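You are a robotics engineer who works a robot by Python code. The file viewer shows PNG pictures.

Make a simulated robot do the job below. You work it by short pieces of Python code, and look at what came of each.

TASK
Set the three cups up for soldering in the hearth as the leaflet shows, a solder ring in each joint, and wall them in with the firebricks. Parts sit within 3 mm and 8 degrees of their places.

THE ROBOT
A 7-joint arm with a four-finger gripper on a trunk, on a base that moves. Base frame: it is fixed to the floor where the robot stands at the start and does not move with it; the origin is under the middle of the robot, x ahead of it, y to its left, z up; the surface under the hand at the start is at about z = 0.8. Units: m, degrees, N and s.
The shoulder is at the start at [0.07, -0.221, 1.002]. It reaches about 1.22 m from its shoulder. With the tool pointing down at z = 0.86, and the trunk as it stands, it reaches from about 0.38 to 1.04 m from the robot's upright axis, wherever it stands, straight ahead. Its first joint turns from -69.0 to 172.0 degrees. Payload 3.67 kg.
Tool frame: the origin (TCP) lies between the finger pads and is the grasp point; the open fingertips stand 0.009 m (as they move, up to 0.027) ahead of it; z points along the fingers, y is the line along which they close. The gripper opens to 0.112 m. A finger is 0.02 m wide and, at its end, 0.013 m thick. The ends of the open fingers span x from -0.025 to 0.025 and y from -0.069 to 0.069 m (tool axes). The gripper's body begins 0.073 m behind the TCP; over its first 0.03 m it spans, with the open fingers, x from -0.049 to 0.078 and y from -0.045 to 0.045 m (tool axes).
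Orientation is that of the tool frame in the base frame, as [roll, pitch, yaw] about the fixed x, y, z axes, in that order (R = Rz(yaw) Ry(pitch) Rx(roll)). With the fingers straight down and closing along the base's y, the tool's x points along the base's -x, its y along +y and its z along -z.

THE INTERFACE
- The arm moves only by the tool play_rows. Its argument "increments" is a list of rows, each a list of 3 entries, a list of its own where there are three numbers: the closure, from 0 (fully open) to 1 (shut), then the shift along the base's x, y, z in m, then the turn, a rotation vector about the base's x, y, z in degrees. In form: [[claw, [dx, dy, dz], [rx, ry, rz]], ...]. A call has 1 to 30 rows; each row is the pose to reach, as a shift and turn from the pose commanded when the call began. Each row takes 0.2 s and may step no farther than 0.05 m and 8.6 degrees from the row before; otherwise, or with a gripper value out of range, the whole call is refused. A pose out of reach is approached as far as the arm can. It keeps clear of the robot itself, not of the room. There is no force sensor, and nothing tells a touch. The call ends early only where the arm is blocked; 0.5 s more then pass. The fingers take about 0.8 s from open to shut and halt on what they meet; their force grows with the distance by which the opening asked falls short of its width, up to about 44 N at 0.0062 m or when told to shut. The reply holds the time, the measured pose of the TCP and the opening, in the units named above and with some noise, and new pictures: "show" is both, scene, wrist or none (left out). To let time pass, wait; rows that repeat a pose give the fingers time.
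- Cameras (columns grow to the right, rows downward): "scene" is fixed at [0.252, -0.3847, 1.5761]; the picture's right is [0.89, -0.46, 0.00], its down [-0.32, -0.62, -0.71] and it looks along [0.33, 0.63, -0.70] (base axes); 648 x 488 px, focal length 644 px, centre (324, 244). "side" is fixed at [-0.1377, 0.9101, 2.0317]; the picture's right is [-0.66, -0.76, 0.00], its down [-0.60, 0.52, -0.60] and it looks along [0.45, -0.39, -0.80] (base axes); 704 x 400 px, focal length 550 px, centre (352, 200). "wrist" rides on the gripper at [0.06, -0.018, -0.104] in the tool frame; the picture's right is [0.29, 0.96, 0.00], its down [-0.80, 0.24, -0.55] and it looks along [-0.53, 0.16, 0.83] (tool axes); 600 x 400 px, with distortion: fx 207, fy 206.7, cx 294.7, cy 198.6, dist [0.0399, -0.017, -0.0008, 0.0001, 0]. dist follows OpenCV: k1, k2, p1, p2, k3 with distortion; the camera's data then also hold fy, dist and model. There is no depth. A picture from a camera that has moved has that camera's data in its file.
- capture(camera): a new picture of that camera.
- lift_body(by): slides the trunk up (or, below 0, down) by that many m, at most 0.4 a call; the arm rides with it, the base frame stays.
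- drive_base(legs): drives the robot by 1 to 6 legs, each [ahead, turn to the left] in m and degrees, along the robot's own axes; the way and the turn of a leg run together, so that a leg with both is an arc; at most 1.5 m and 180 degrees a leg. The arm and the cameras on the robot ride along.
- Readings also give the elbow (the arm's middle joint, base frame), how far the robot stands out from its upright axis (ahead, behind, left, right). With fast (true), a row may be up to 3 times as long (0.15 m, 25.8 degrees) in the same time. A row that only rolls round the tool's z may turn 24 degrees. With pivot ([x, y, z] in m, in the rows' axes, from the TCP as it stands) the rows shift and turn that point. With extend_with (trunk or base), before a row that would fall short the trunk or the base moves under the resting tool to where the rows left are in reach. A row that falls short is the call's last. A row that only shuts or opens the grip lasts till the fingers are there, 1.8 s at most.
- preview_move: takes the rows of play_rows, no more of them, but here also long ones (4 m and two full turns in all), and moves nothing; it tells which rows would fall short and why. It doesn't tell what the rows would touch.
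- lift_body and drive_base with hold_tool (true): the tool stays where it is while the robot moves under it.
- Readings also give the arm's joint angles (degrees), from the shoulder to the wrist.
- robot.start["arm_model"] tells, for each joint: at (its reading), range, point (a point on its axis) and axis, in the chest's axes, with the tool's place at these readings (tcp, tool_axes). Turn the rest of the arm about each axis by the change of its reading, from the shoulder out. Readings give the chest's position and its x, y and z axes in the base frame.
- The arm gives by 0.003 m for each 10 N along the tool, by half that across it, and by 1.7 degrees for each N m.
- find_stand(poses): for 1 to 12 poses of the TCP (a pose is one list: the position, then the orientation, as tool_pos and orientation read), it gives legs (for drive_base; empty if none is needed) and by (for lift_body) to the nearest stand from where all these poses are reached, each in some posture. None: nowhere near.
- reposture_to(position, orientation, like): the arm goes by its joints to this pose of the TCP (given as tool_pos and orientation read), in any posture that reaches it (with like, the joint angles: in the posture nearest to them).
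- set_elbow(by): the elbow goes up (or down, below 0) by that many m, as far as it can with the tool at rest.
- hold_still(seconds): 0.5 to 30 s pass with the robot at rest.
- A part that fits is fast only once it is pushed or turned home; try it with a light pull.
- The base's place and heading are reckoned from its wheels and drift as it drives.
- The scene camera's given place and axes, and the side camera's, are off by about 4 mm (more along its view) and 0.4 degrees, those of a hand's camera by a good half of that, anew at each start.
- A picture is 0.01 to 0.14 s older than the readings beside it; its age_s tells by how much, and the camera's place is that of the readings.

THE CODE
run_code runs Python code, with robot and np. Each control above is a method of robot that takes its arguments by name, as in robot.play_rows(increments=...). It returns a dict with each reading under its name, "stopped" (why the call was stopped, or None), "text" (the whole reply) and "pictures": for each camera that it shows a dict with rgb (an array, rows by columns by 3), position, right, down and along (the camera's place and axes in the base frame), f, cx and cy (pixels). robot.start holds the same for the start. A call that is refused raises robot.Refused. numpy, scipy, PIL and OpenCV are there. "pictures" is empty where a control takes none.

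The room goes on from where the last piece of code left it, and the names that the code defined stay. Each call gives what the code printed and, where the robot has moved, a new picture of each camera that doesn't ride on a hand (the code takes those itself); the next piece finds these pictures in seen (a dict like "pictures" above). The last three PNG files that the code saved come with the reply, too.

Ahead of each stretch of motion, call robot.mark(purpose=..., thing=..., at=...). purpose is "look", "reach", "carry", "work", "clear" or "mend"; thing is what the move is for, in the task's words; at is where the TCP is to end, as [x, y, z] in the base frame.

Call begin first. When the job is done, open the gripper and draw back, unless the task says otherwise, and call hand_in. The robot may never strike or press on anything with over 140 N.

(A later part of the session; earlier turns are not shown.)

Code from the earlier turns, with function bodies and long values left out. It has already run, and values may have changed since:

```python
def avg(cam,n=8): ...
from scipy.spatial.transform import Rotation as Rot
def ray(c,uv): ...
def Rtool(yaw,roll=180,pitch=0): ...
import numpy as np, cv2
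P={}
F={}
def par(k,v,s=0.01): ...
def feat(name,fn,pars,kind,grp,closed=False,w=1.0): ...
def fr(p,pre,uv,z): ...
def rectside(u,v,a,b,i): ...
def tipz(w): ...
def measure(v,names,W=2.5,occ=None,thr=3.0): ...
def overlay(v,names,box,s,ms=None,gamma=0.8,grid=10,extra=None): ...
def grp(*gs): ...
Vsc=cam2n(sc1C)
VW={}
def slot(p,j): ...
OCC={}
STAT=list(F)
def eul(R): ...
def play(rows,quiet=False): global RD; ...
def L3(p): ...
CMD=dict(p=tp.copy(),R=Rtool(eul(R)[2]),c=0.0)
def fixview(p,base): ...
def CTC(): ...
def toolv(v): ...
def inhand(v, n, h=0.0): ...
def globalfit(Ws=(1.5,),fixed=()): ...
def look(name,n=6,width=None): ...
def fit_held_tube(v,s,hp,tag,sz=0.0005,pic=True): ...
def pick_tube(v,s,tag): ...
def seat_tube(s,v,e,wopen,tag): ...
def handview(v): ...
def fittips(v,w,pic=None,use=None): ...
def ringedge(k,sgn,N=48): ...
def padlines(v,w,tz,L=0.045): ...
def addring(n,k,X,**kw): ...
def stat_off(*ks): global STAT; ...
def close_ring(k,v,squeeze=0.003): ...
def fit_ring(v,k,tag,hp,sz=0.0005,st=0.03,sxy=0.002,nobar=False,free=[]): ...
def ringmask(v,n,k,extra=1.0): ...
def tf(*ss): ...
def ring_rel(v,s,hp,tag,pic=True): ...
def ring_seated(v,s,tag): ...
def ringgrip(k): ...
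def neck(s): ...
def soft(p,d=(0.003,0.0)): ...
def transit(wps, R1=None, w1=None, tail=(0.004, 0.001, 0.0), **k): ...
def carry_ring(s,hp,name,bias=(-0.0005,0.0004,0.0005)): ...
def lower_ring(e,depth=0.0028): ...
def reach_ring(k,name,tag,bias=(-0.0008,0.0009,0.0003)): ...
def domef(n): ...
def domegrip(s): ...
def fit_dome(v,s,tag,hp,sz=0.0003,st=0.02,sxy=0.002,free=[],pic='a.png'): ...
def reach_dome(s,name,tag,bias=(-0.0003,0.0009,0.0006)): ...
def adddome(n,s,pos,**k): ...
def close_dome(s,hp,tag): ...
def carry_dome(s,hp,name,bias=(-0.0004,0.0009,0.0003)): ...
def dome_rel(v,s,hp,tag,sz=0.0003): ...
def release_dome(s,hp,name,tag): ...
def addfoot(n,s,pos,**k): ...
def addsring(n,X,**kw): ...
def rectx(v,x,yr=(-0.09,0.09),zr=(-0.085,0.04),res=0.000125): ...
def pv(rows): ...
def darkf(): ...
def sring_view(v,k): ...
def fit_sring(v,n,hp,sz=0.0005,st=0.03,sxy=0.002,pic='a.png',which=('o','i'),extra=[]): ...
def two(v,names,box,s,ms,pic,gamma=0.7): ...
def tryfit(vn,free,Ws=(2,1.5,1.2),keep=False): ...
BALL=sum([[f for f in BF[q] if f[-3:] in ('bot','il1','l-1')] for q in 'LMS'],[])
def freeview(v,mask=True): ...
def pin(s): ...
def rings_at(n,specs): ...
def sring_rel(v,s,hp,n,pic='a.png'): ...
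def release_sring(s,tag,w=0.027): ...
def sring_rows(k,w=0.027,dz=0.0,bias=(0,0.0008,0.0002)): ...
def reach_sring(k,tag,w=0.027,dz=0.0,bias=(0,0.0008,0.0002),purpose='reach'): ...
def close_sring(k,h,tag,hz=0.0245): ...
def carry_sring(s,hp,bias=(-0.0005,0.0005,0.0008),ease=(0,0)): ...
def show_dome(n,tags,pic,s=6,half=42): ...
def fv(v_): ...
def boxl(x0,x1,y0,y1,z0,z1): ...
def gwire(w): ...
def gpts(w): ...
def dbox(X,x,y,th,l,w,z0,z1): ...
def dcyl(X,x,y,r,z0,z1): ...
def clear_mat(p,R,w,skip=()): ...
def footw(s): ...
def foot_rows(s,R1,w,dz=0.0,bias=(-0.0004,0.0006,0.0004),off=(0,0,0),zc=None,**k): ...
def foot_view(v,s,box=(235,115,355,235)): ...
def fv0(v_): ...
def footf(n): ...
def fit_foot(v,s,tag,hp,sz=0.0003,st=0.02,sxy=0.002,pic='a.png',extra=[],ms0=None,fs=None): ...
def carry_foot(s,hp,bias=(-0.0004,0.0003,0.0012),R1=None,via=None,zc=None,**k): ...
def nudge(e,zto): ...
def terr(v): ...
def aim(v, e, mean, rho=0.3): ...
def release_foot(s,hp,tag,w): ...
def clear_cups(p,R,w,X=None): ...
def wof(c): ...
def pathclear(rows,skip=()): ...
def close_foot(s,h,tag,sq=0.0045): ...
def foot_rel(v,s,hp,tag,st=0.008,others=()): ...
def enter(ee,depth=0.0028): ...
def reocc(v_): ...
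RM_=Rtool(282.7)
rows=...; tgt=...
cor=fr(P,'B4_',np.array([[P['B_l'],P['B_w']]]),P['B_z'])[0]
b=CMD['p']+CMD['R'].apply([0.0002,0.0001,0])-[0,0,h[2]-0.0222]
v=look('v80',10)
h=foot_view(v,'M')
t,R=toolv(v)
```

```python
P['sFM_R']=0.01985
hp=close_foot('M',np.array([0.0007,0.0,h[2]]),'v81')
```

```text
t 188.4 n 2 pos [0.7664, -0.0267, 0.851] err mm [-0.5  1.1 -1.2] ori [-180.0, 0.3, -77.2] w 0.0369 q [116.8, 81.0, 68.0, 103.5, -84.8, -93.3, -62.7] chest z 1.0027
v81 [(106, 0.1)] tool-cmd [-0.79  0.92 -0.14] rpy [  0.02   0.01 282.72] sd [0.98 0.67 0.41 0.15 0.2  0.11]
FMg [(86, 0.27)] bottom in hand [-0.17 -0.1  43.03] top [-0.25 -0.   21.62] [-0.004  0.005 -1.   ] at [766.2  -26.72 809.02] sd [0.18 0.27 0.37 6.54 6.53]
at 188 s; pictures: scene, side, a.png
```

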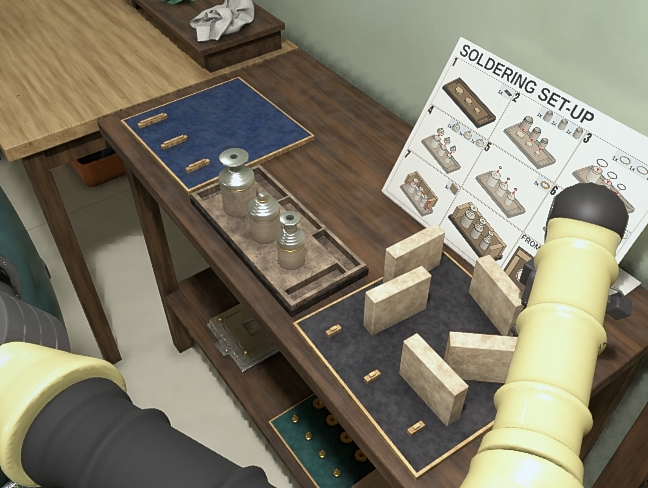

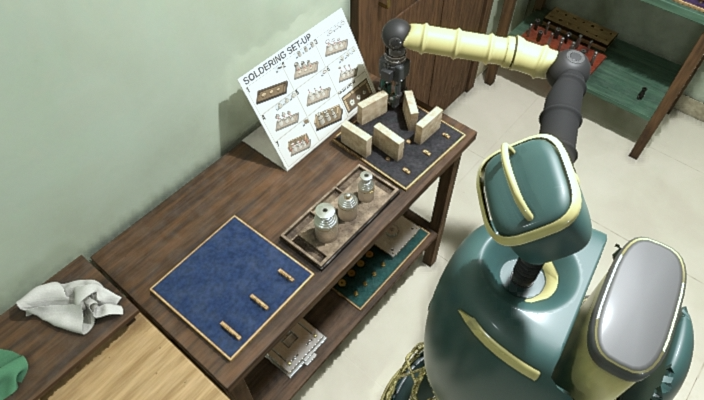

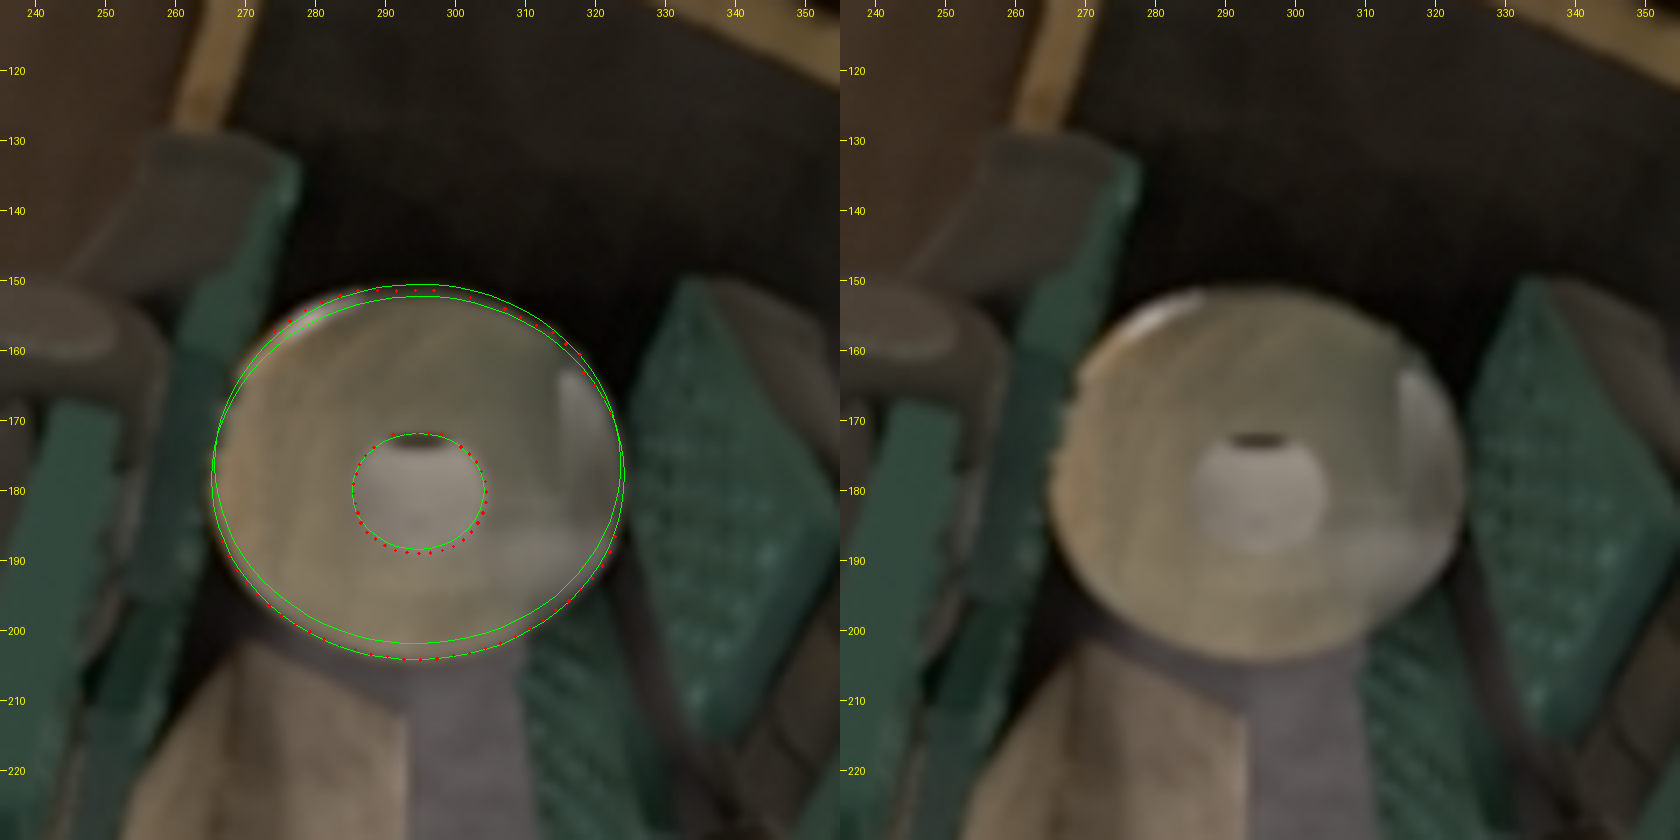

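```python
hp=(np.array([-0.0003,-0.0001,0.0432]),np.array([-0.003,0.003,-1.]))
N=pin('M'); p0=CMD['p'].copy(); hov=N+[0,0,0.004+hp[0][2]]-CMD['R'].apply(hp[0]*[1,1,0])-np.array([0.0,-0.0001,0.0005]); zc=0.978
rows=transit([[p0[0]+0.007,p0[1]+0.0016,zc],[hov[0],hov[1],zc],hov],rnd=0.03); print(len(rows),pv(rows),pathclear(rows))
robot.mark(purpose='carry',thing='foot of the middle cup',at=L3(hov-[0,0,0.0115])); play(rows)
v=look('v82',10); e,e0,dd=foot_rel(v,'M',hp,'h')
overlay(v,STAT+BALL+grp('FS1'),(0,0,600,300),2,v['ms'],grid=0).save('b.png')
ps=avg('scene',20); vs=fixview(ps,Vsc); two(dict(vs,occ={}),grp('FMh')+domef('DM1'),(235,165,290,230),14,None,'c.png',gamma=0.8)
```

```text
24 every row is in reach {'B3': (13.6, 0), 'B4': (6.3, 0), 'cupL': (37.1, 20), 'cupM': (17.6, 23), 'cupS': (36.2, 15)}
t 193.5 n 24 pos [0.5158, 0.364, 0.9534] err mm [ 0.1 -0.2  0.8] ori [179.9, 0.0, -77.1] w 0.0369 q [123.4, 49.6, 75.8, 130.0, -66.1, -85.6, -7.8] chest z 1.0025
v82 [(172, 0.08)] tool-cmd [0.41 0.1  0.88] rpy [ -0.07   0.1  282.73] sd [1.14 0.77 0.66 0.23 0.29 0.2 ]
[(17, 0.1)] {'DM1_x': (np.float64(515.22), np.float64(0.1)), 'DM1_y': (np.float64(364.62), np.float64(0.16))}
dome seen - map [-0.51  0.3 ]
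FMh [(76, 0.16)] bottom in hand [-0.17 -0.09 43.63] top [-0.53  0.02 22.22] [-0.017  0.005 -1.   ] at [516.13 364.58 909.9 ] sd [0.16 0.2  0.26 6.08 6.56]
foot bottom - pin top [0.36 0.13 3.95] by hand [0.34 0.26 4.38] tilt [-0.81 -0.41]
at 193 s; pictures: scene, side, a.png, b.png, c.png
```

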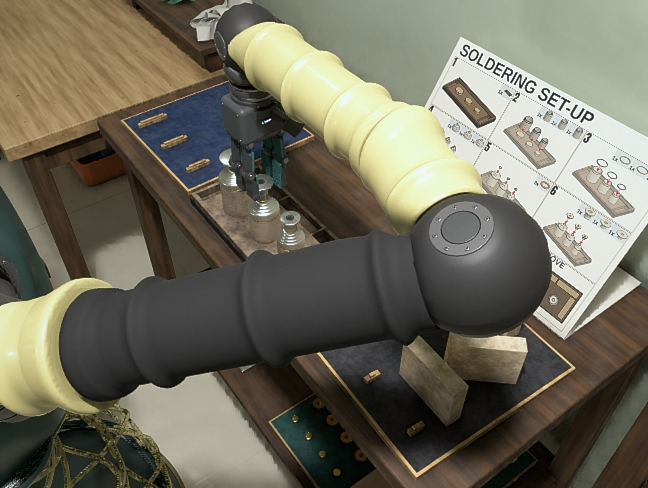

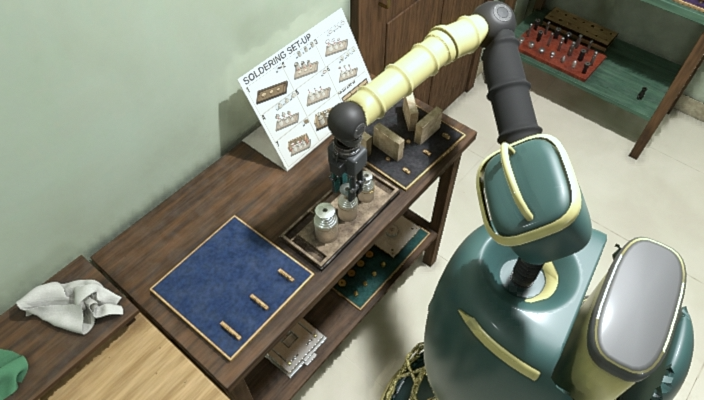

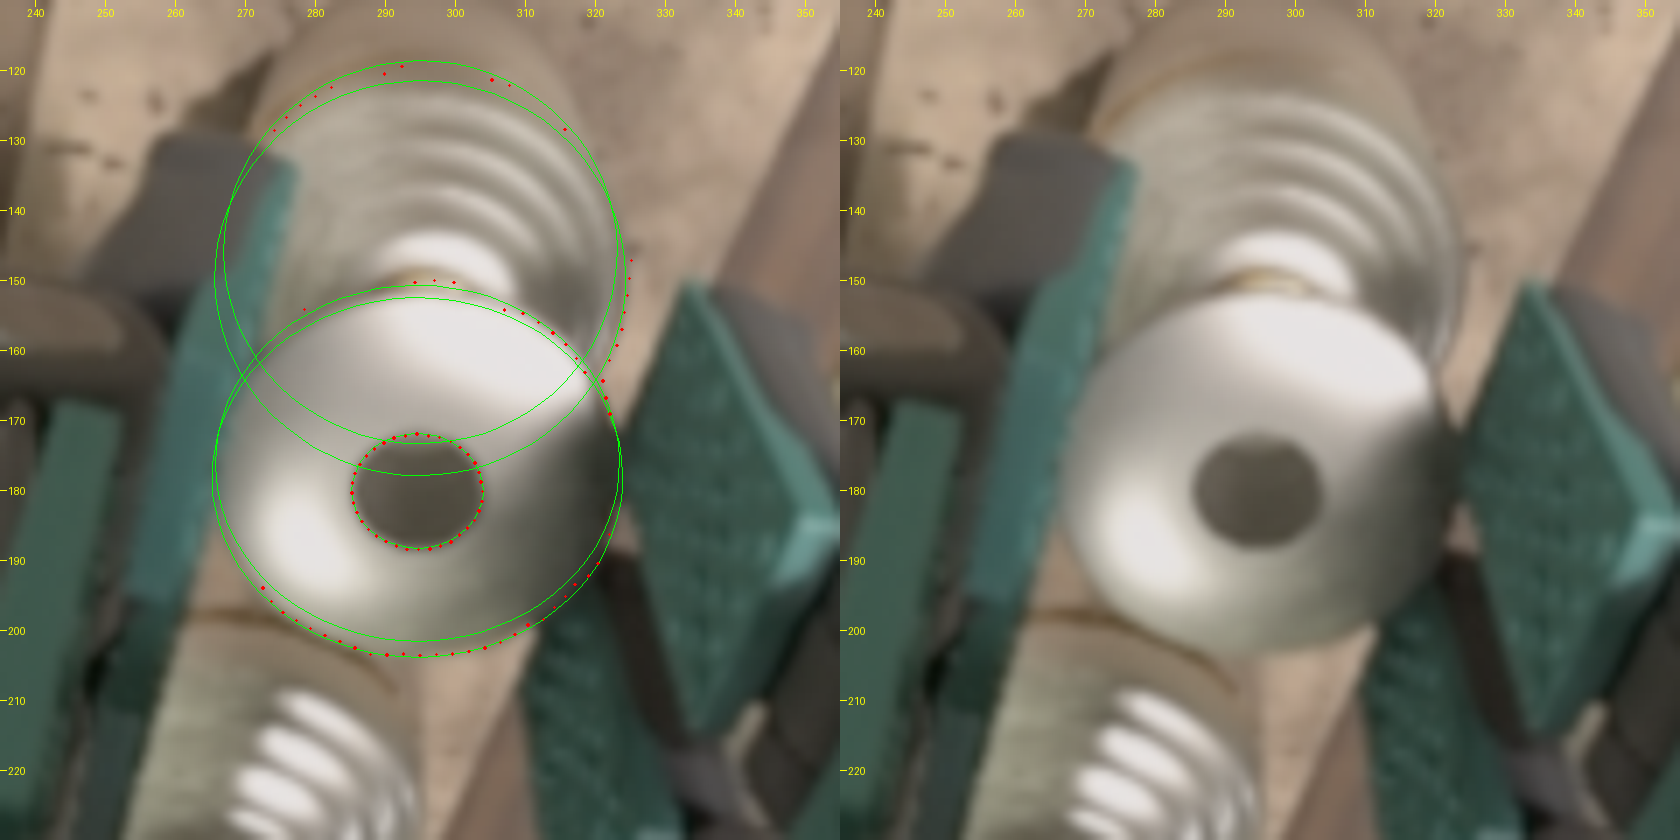

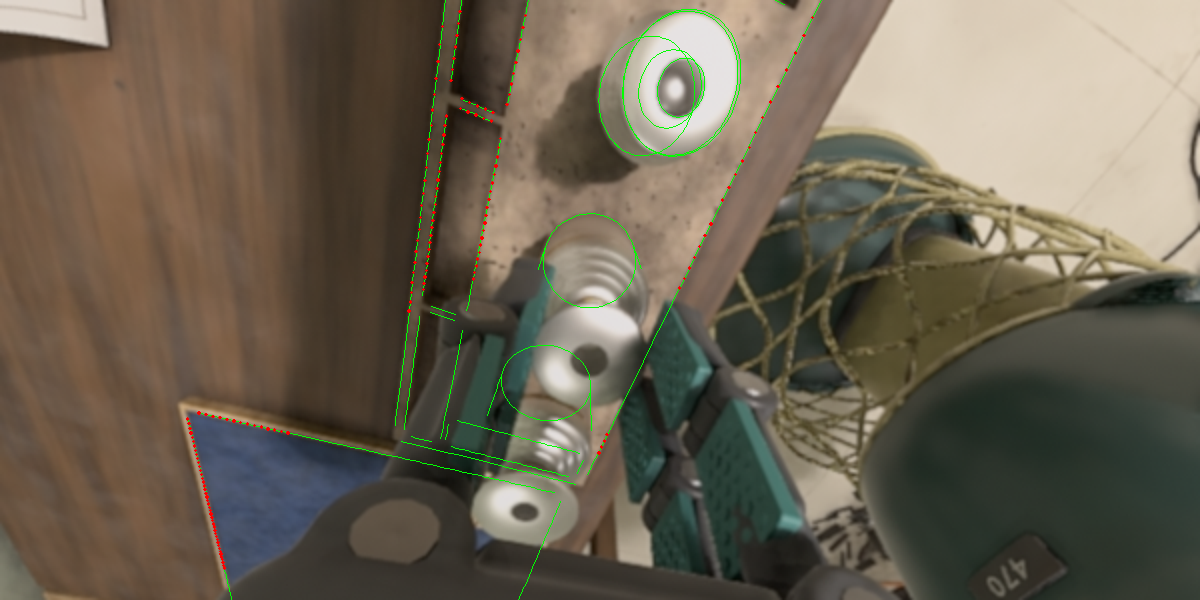

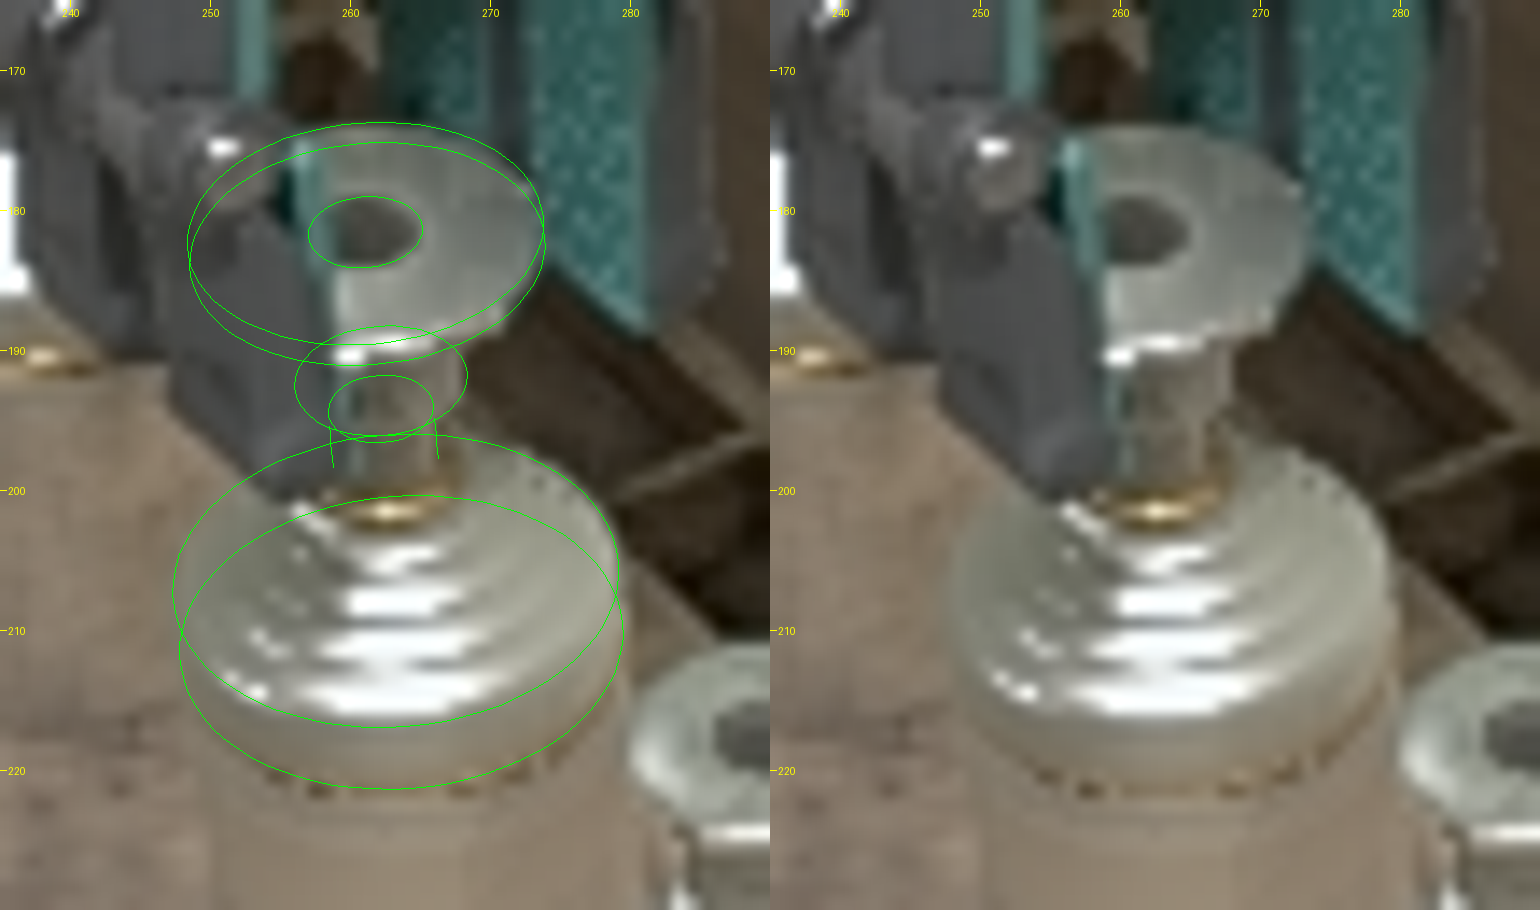

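```python
enter(np.array([0.00028,0.00012,0.0038]))
v=look('v83',10); e,e0,dd=foot_rel(v,'M',hp,'j',st=0.02)
ps=avg('scene',20); vs=fixview(ps,Vsc); two(dict(vs,occ={}),grp('FMj')+domef('DM1'),(235,165,290,230),14,None,'c.png',gamma=0.8)
```

```text
t 194.7 n 4 pos [0.515, 0.3646, 0.946] err mm [-0.5  0.5 -0. ] ori [180.0, -0.1, -77.1] w 0.0369 q [123.2, 49.5, 75.3, 130.3, -66.7, -85.1, -7.6] chest z 1.0025
v83 [(172, 0.07)] tool-cmd [-0.2  -0.38  1.05] rpy [  0.01   0.07 282.74] sd [1.13 0.76 0.66 0.22 0.28 0.19]
[(17, 0.14)] {'DM1_x': (np.float64(515.17), np.float64(0.11)), 'DM1_y': (np.float64(364.53), np.float64(0.14))}
dome seen - map [-0.56  0.22]
FMj [(81, 0.17)] bottom in hand [ 0.39 -0.03 43.43] top [-0.46 -0.   22.03] [-0.04   0.001 -0.999] at [515.36 363.41 903.67] sd [ 0.22  0.24  0.27  8.45 10.07]
foot bottom - pin top [-0.4  -1.04 -2.27] by hand [-0.48 -0.35 -2.05] tilt [-2.14 -0.55]
at 195 s; pictures: scene, side, a.png, c.png
```

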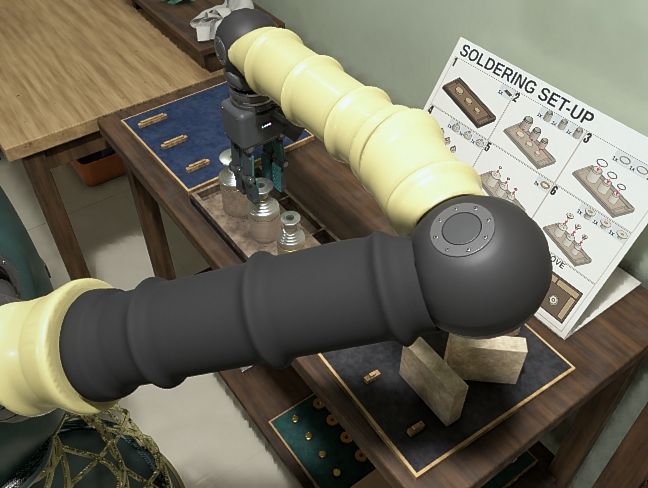

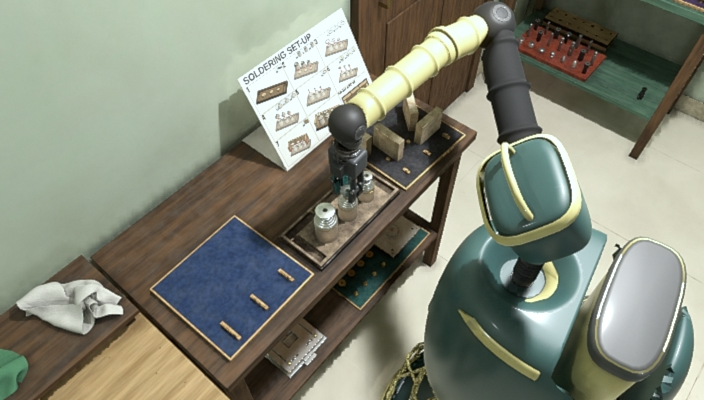

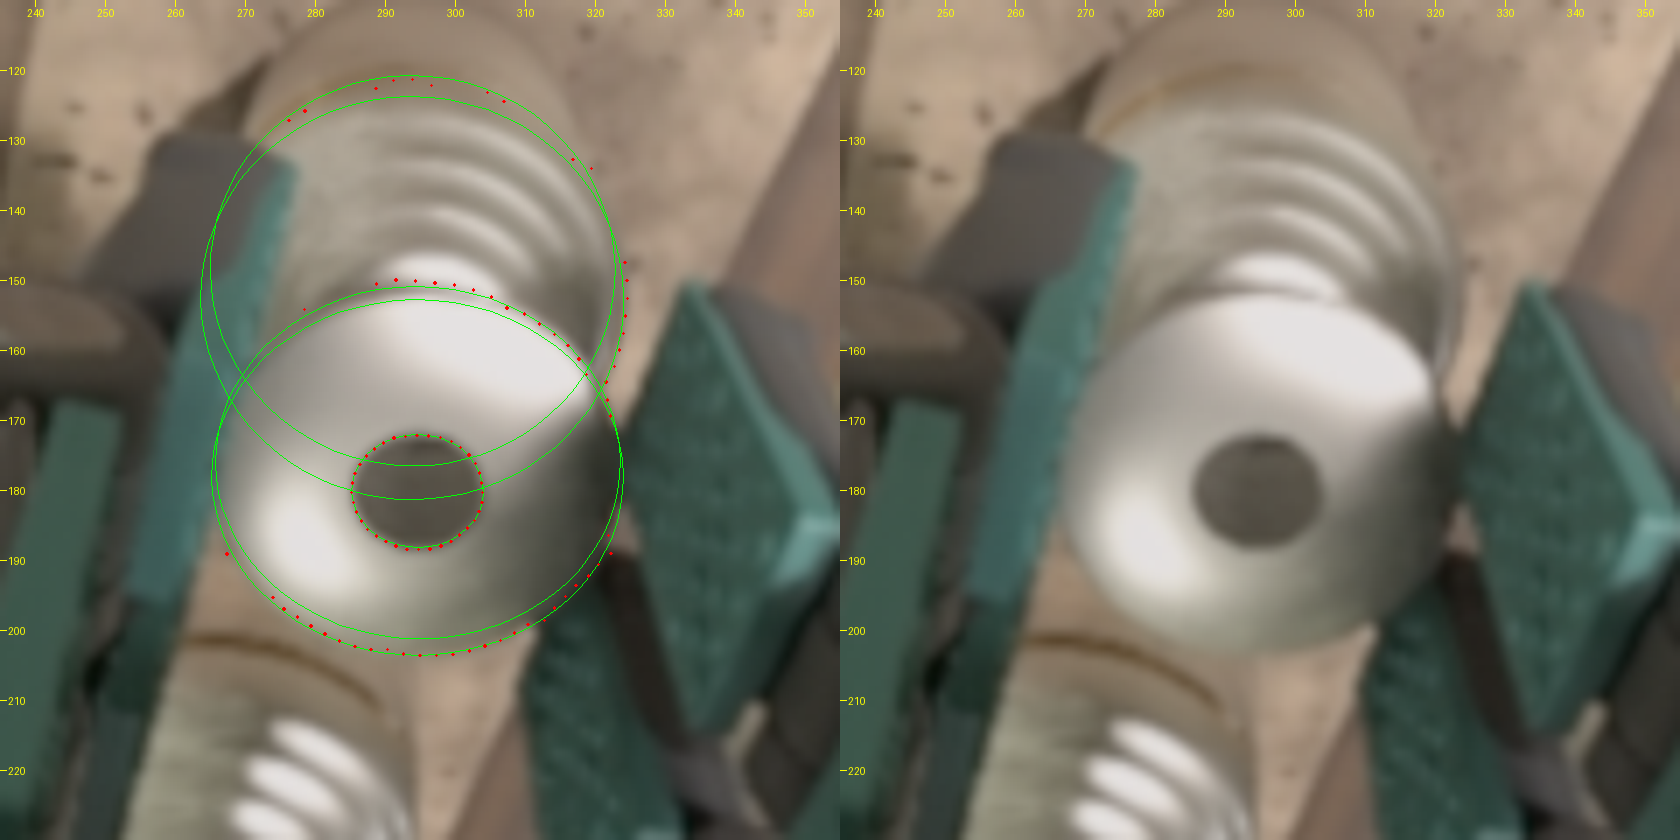

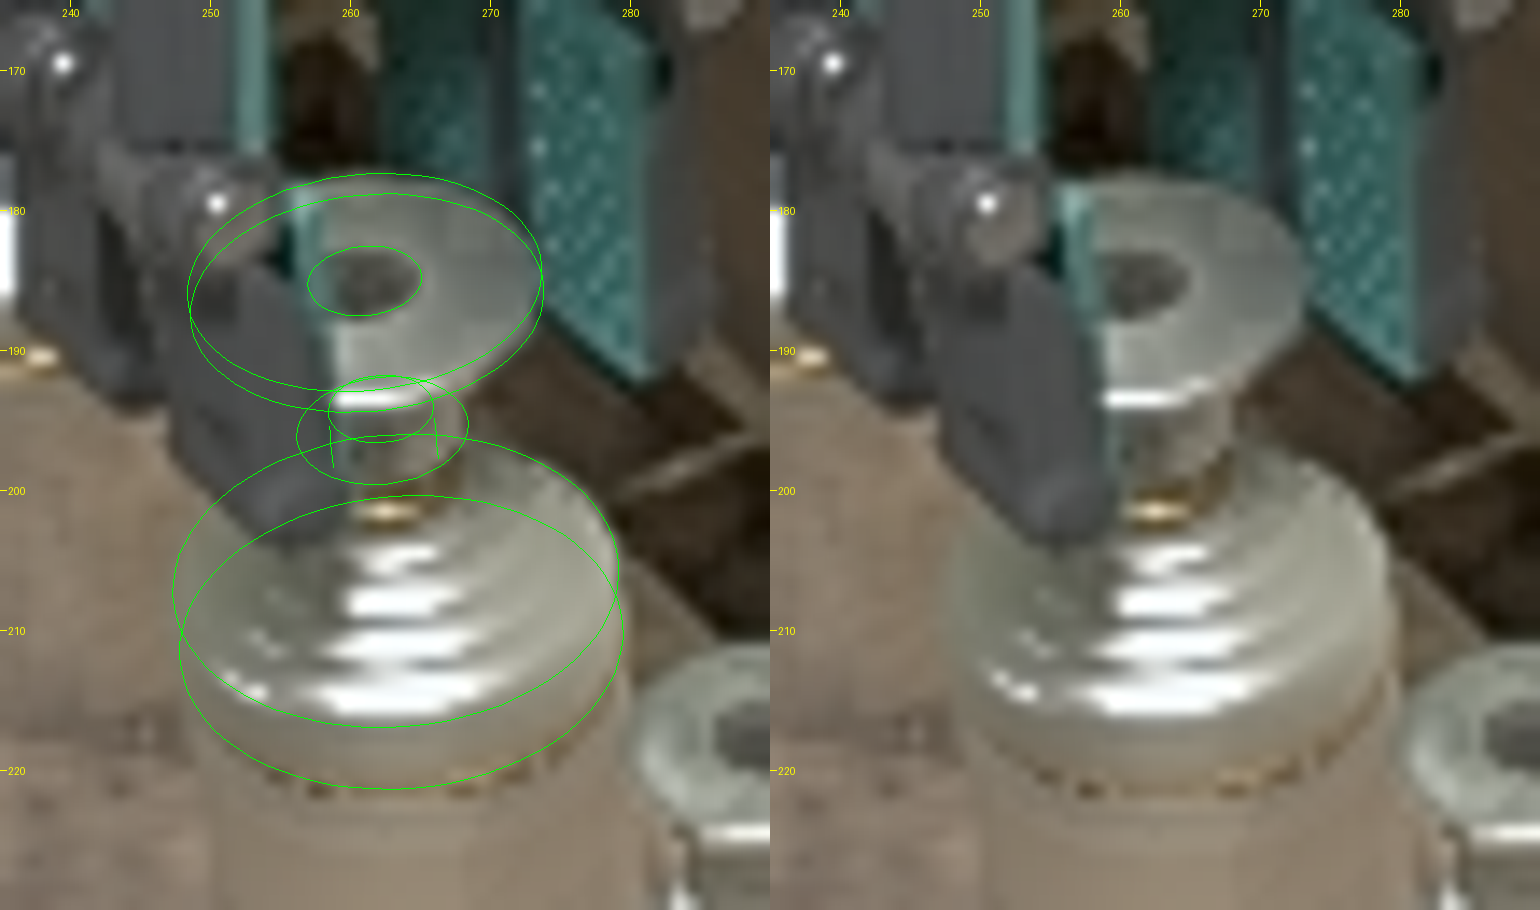

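```python
p0=CMD['p'].copy(); b=p0-[0.0,-0.0001,0.0054]
play([(CMD['c'],(p0+b)/2,CMD['R']),(CMD['c'],b,CMD['R'])])
v=look('v84',10); e,e0,dd=foot_rel(v,'M',hp,'k',st=0.01)
if e0[2]<-0.006 and terr(v)[2]<0.0025:
    v=release_foot('M',hp,'v85',0.048)
    ps=avg('scene',20); vs=fixview(ps,Vsc); two(dict(vs,occ={}),grp('FM1')+domef('DM1'),(235,165,290,230),14,None,'c.png',gamma=0.8)
```

```text
t 195.9 n 2 pos [0.5159, 0.3634, 0.9418] err mm [ 0.4 -0.8  1.2] ori [179.9, 0.0, -77.1] w 0.0369 q [122.5, 49.6, 75.5, 130.5, -67.1, -85.1, -7.4] chest z 1.001
v84 [(172, 0.08)] tool-cmd [0.46 0.09 1.91] rpy [ -0.09   0.07 282.72] sd [1.12 0.75 0.64 0.21 0.27 0.19]
[(25, 0.18)] {'DM1_x': (np.float64(515.07), np.float64(0.11)), 'DM1_y': (np.float64(365.19), np.float64(0.1))}
dome seen - map [-0.66  0.87]
FMk [(77, 0.17)] bottom in hand [ 0.03 -0.07 43.6 ] top [-0.5   0.04 22.19] [-0.025  0.005 -1.   ] at [515.9  364.32 898.96] sd [0.18 0.21 0.26 6.98 7.62]
foot bottom - pin top [ 0.14 -0.13 -6.99] by hand [ 0.1   0.2  -6.59] tilt [-1.27 -0.48]
t 196.7 n 1 pos [0.5162, 0.3636, 0.9399] err mm [ 0.7 -0.6 -0.7] ori [180.0, 0.1, -77.1] w 0.0482 q [122.5, 49.8, 75.5, 130.6, -67.3, -85.0, -7.5] chest z 1.0009
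v85 [(159, 0.08)] tool-cmd [ 0.52 -0.39  0.47] rpy [  0.02   0.2  282.71] sd [1.12 0.75 0.66 0.22 0.27 0.18]
FM1 [(97, 0.23)] bottom in hand [-1.55  0.76 44.29] top [-1.9   0.46 22.89] [-0.016 -0.014 -1.   ] at [514.87 365.32 896.83] sd [ 0.24  0.32  0.37  9.52 10.04]
foot bottom - pin top [-0.9   0.88 -9.12] tilt [-0.9   0.61]
at 197 s; pictures: scene, side, a.png, c.png
```

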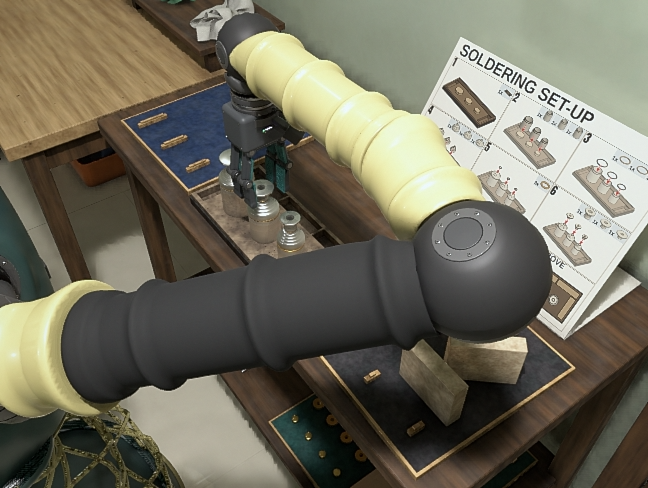

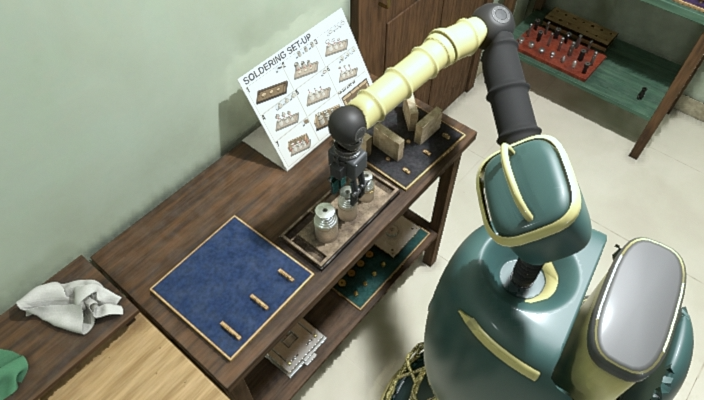

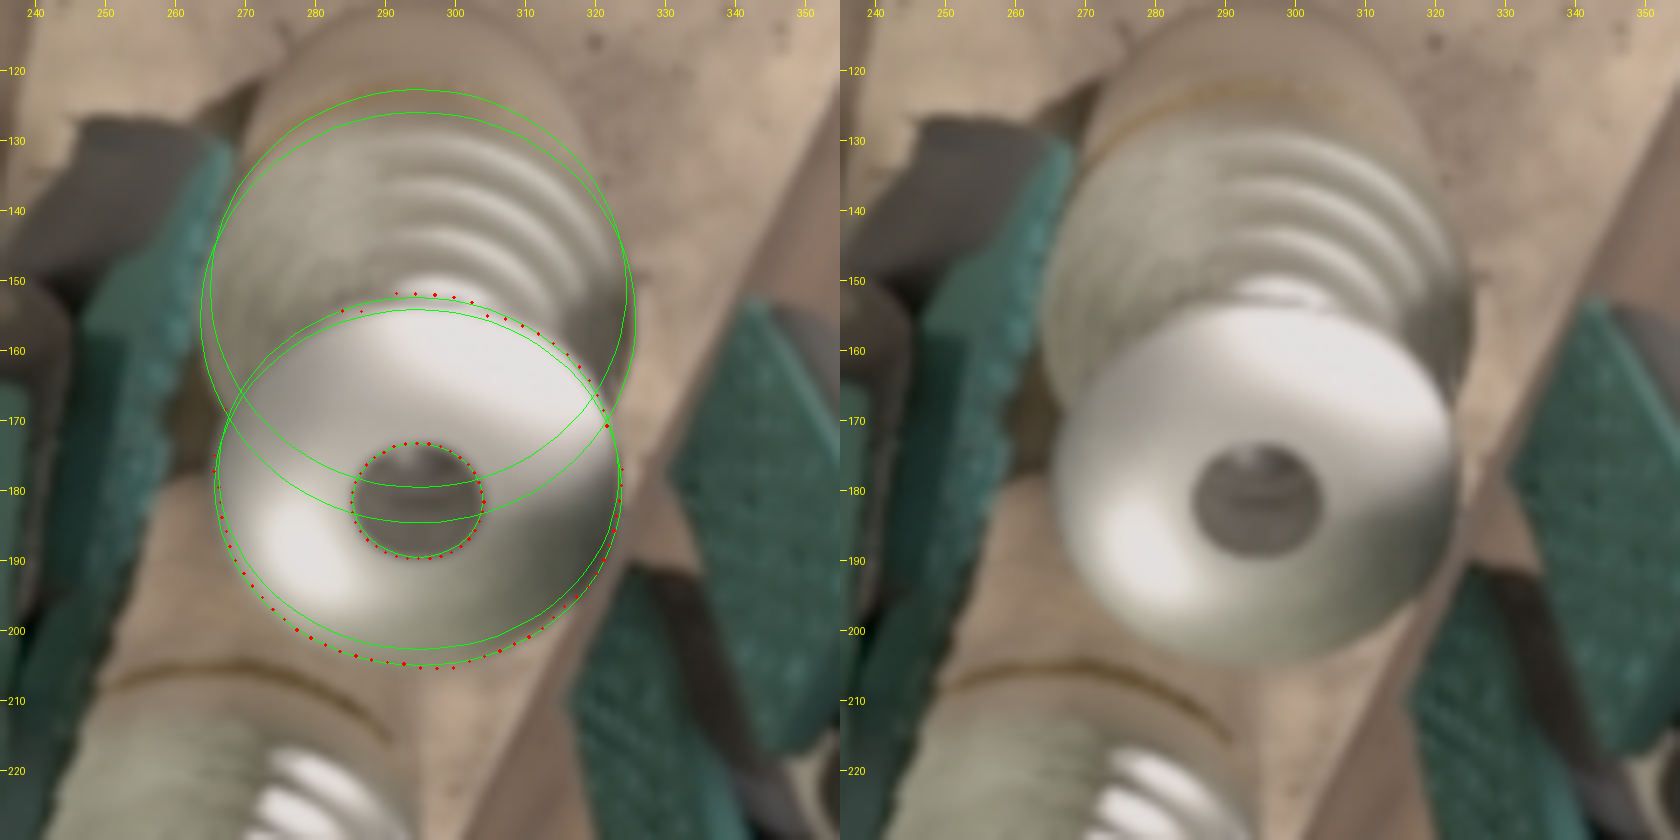

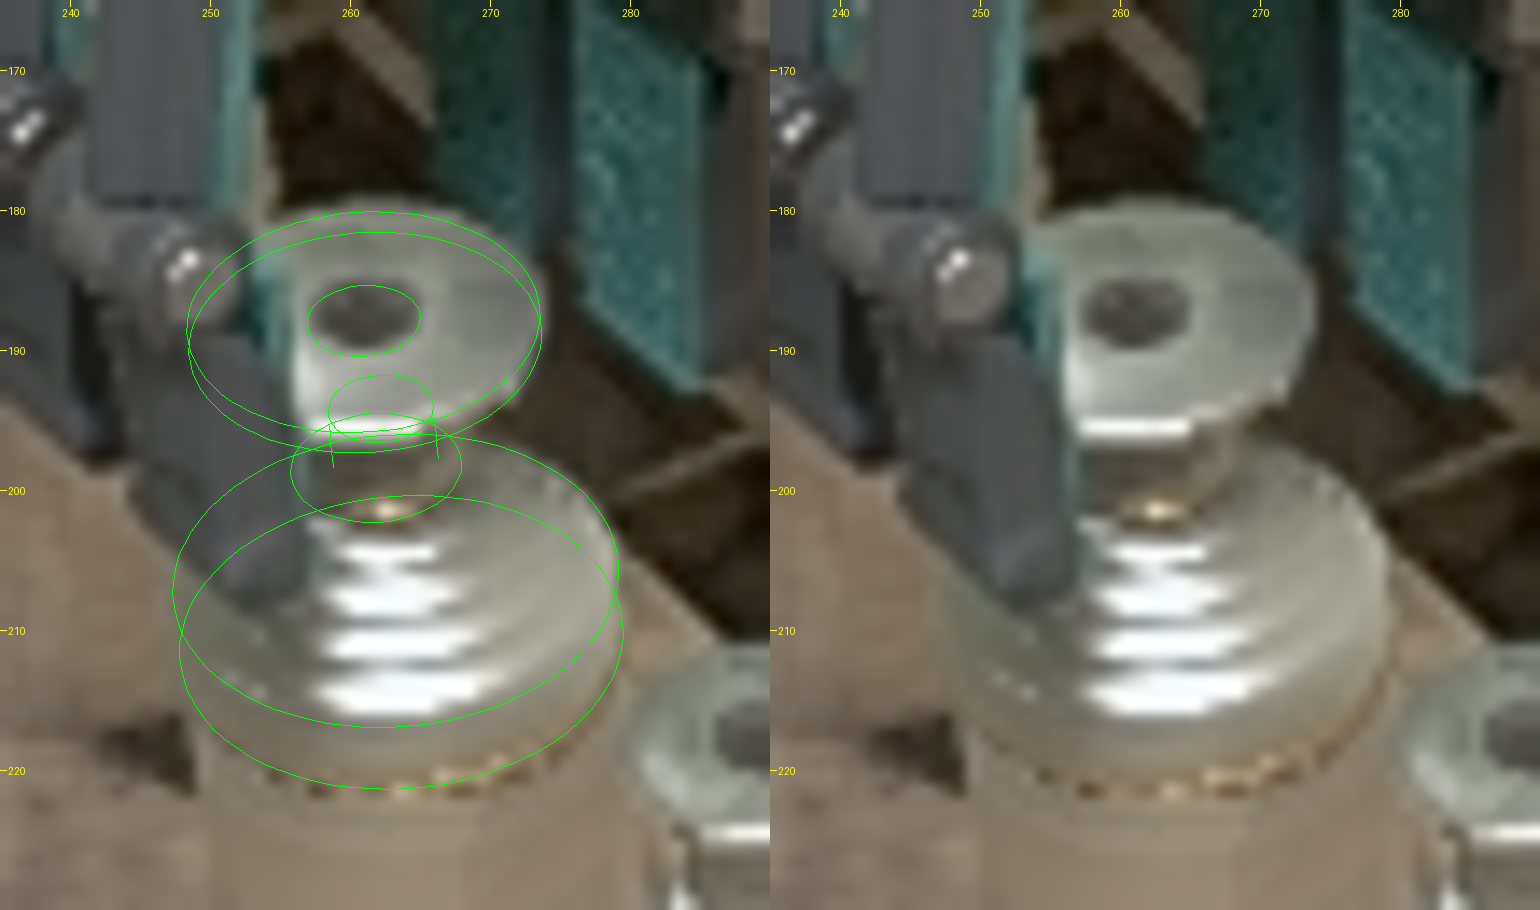

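```python
print({k:(q if not callable(q) else 'fn') for k,q in F['B4_t0'].items()})
print({k:(q if not callable(q) else 'fn') for k,q in F['slot0_0'].items()})
print([slot(P,j) for j in range(5)])
print({k:round(P[k]*1000,2) for k in P if k.startswith('h_')})
print([(w,round(tipz(w)*1000,2)) for w in (0,0.016,0.024,0.03,0.04,0.05,0.06,0.07,0.09,0.112)])
C=CTC()
for uv in [(198,265.5),(438,308)]:
    d=ray(C,uv).ravel(); print([(x,(C['position']+d*(x-C['position'][0])/d[0]).round(4)) for x in (0.025,0.028,0.031)])
```

```text
{'fn': 'fn', 'pars': ['B4_x', 'B4_y', 'B4_th', 'B_l', 'B_w', 'B_z'], 'kind': -1, 'grp': 'B4', 'closed': False, 'w': 1.0}
{'fn': 'fn', 'pars': ['h_x', 'h_y', 'h_th', 'h_z', 'h_a', 'h_b', 'h_ub', 'h_pv', 'h_sl', 'h_sw', 'h_us', 'h_vs', 'h_du', 'h_dvL', 'h_dvM', 'h_dvS', 'h_drL', 'h_drM', 'h_drS', 'h_dh'], 'kind': 1, 'grp': 'slot0', 'closed': False, 'w': 1.0}
[(np.float64(0.053373803548750355), np.float64(0.10497420512640895), np.float64(0.012764348687691952), np.float64(0.05068044493788866)), (np.float64(0.053373803548750355), np.float64(0.0), np.float64(0.012764348687691952), np.float64(0.05068044493788866)), (np.float64(0.053373803548750355), np.float64(-0.10497420512640895), np.float64(0.012764348687691952), np.float64(0.05068044493788866)), (np.float64(-0.013513439773429793), np.float64(0.14288531860428583), np.float64(0.05068044493788866), np.float64(0.012764348687691952)), (np.float64(-0.013513439773429793), np.float64(-0.14288531860428583), np.float64(0.05068044493788866), np.float64(0.012764348687691952))]
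{'h_x': np.float64(533.67), 'h_y': np.float64(372.08), 'h_th': np.float64(167.74), 'h_z': np.float64(820.31), 'h_a': np.float64(72.41), 'h_b': np.float64(162.03), 'h_ub': np.float64(53.37), 'h_pv': np.float64(104.97), 'h_sl': np.float64(50.68), 'h_sw': np.float64(12.76), 'h_us': np.float64(-13.51), 'h_vs': np.float64(142.89), 'h_du': np.float64(-18.55), 'h_dvL': np.float64(79.6), 'h_dvM': np.float64(-5.11), 'h_dvS': np.float64(-82.1), 'h_drL': np.float64(25.82), 'h_drM': np.float64(21.81), 'h_drS': np.float64(17.75), 'h_dh': np.float64(8.8)}
[(0, 28.0), (0.016, 28.94), (0.024, 29.16), (0.03, 29.3), (0.04, 28.88), (0.05, 28.0), (0.06, 26.89), (0.07, 25.54), (0.09, 20.54), (0.112, 12.0)]
[(0.025, array([ 0.025 , -0.0284, -0.0737])), (0.028, array([ 0.028 , -0.0277, -0.0758])), (0.031, array([ 0.031 , -0.027 , -0.0779]))]
[(0.025, array([ 0.025 ,  0.0293, -0.0733])), (0.028, array([ 0.028 ,  0.0256, -0.0755])), (0.031, array([ 0.031 ,  0.0218, -0.0777]))]
at 197 s; pictures: none, as the robot has not moved
```

```python
par('h_sd',0.012,0.005); HP_=F['slot0_0']['pars']
print(rectside(0,0,1,2,0),rectside(0,0,1,2,1))
def slotedge(p,j,i,z,n=None):
    u,v_,a,b=slot(p,j); C4=np.array([(u+a,v_-b),(u+a,v_+b),(u-a,v_+b),(u-a,v_-b)]); A,B=C4[i],C4[(i+1)%4]
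    n=n or (16 if np.linalg.norm(B-A)>0.05 else 6); t=np.linspace(0.12,0.88,n)[:,None]; return fr(p,'h_',A+t*(B-A),z)
def addfloor(j,i):
    nm=f'sfl{j}_{i}'; feat(nm,lambda p,c,j=j,i=i:slotedge(p,j,i,p['h_z']-p['h_sd']),HP_+['h_sd'],'any',f'slot{j}')
    def vis(X,p,c,j=j):
        u,v_,a,b=slot(p,j); t=(p['h_z']-X[:,2])/(c[2]-X[:,2]); Y=X+t[:,None]*(c-X); d=Y[:,:2]-[p['h_x'],p['h_y']]; th=p['h_th']
        uu=d@[np.cos(th),np.sin(th)]-u; vv=d@[-np.sin(th),np.cos(th)]-v_; return (np.abs(uu)<a-0.003)&(np.abs(vv)<b-0.003)
    F[nm]['vis']=vis; return nm
FLO=[addfloor(j,i) for j in range(5) for i in range(4)]
for t in ('v54','v57','v63','v65','v49'):
    v_=dict(VW[t]); v_['occ']={**VW[t]['occ'],**{k:q for k,q in OCC.items() if k[0] in 'TD'}}; v_['occ'].pop('hout',None)
    out,vm=tryfit([(v_,FLO)],['h_sd'],Ws=(4,2,1.5))
v_=dict(Vsc); v_['occ']={}; out,vm=tryfit([(v_,FLO)],['h_sd'],Ws=(3,2,1.5),keep=True)
v_=dict(VW['v63']); v_['occ']={}; overlay(v_,FLO+[f for f in STAT if f.startswith('slot')],(180,50,420,240),6,measure(v_,FLO,1.5)).save('a.png')
overlay(dict(Vsc,occ={}),FLO+[f for f in STAT if f.startswith('slot')],(185,160,375,315),7,vm[0][1]).save('b.png')
```

```text
((-1, -2), (1, -2)) ((1, -2), (1, 2))
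[(21, 0.5)] {'h_sd': (np.float64(15.52), np.float64(0.2))}
[(21, 0.43)] {'h_sd': (np.float64(15.73), np.float64(0.2))}
[(15, 0.16)] {'h_sd': (np.float64(15.21), np.float64(0.19))}
[(16, 0.43)] {'h_sd': (np.float64(15.3), np.float64(0.18))}
[(37, 0.07)] {'h_sd': (np.float64(15.22), np.float64(0.13))}
[(89, 0.05)] {'h_sd': (np.float64(15.25), np.float64(0.15))}
at 197 s; pictures: a.png, b.png
```

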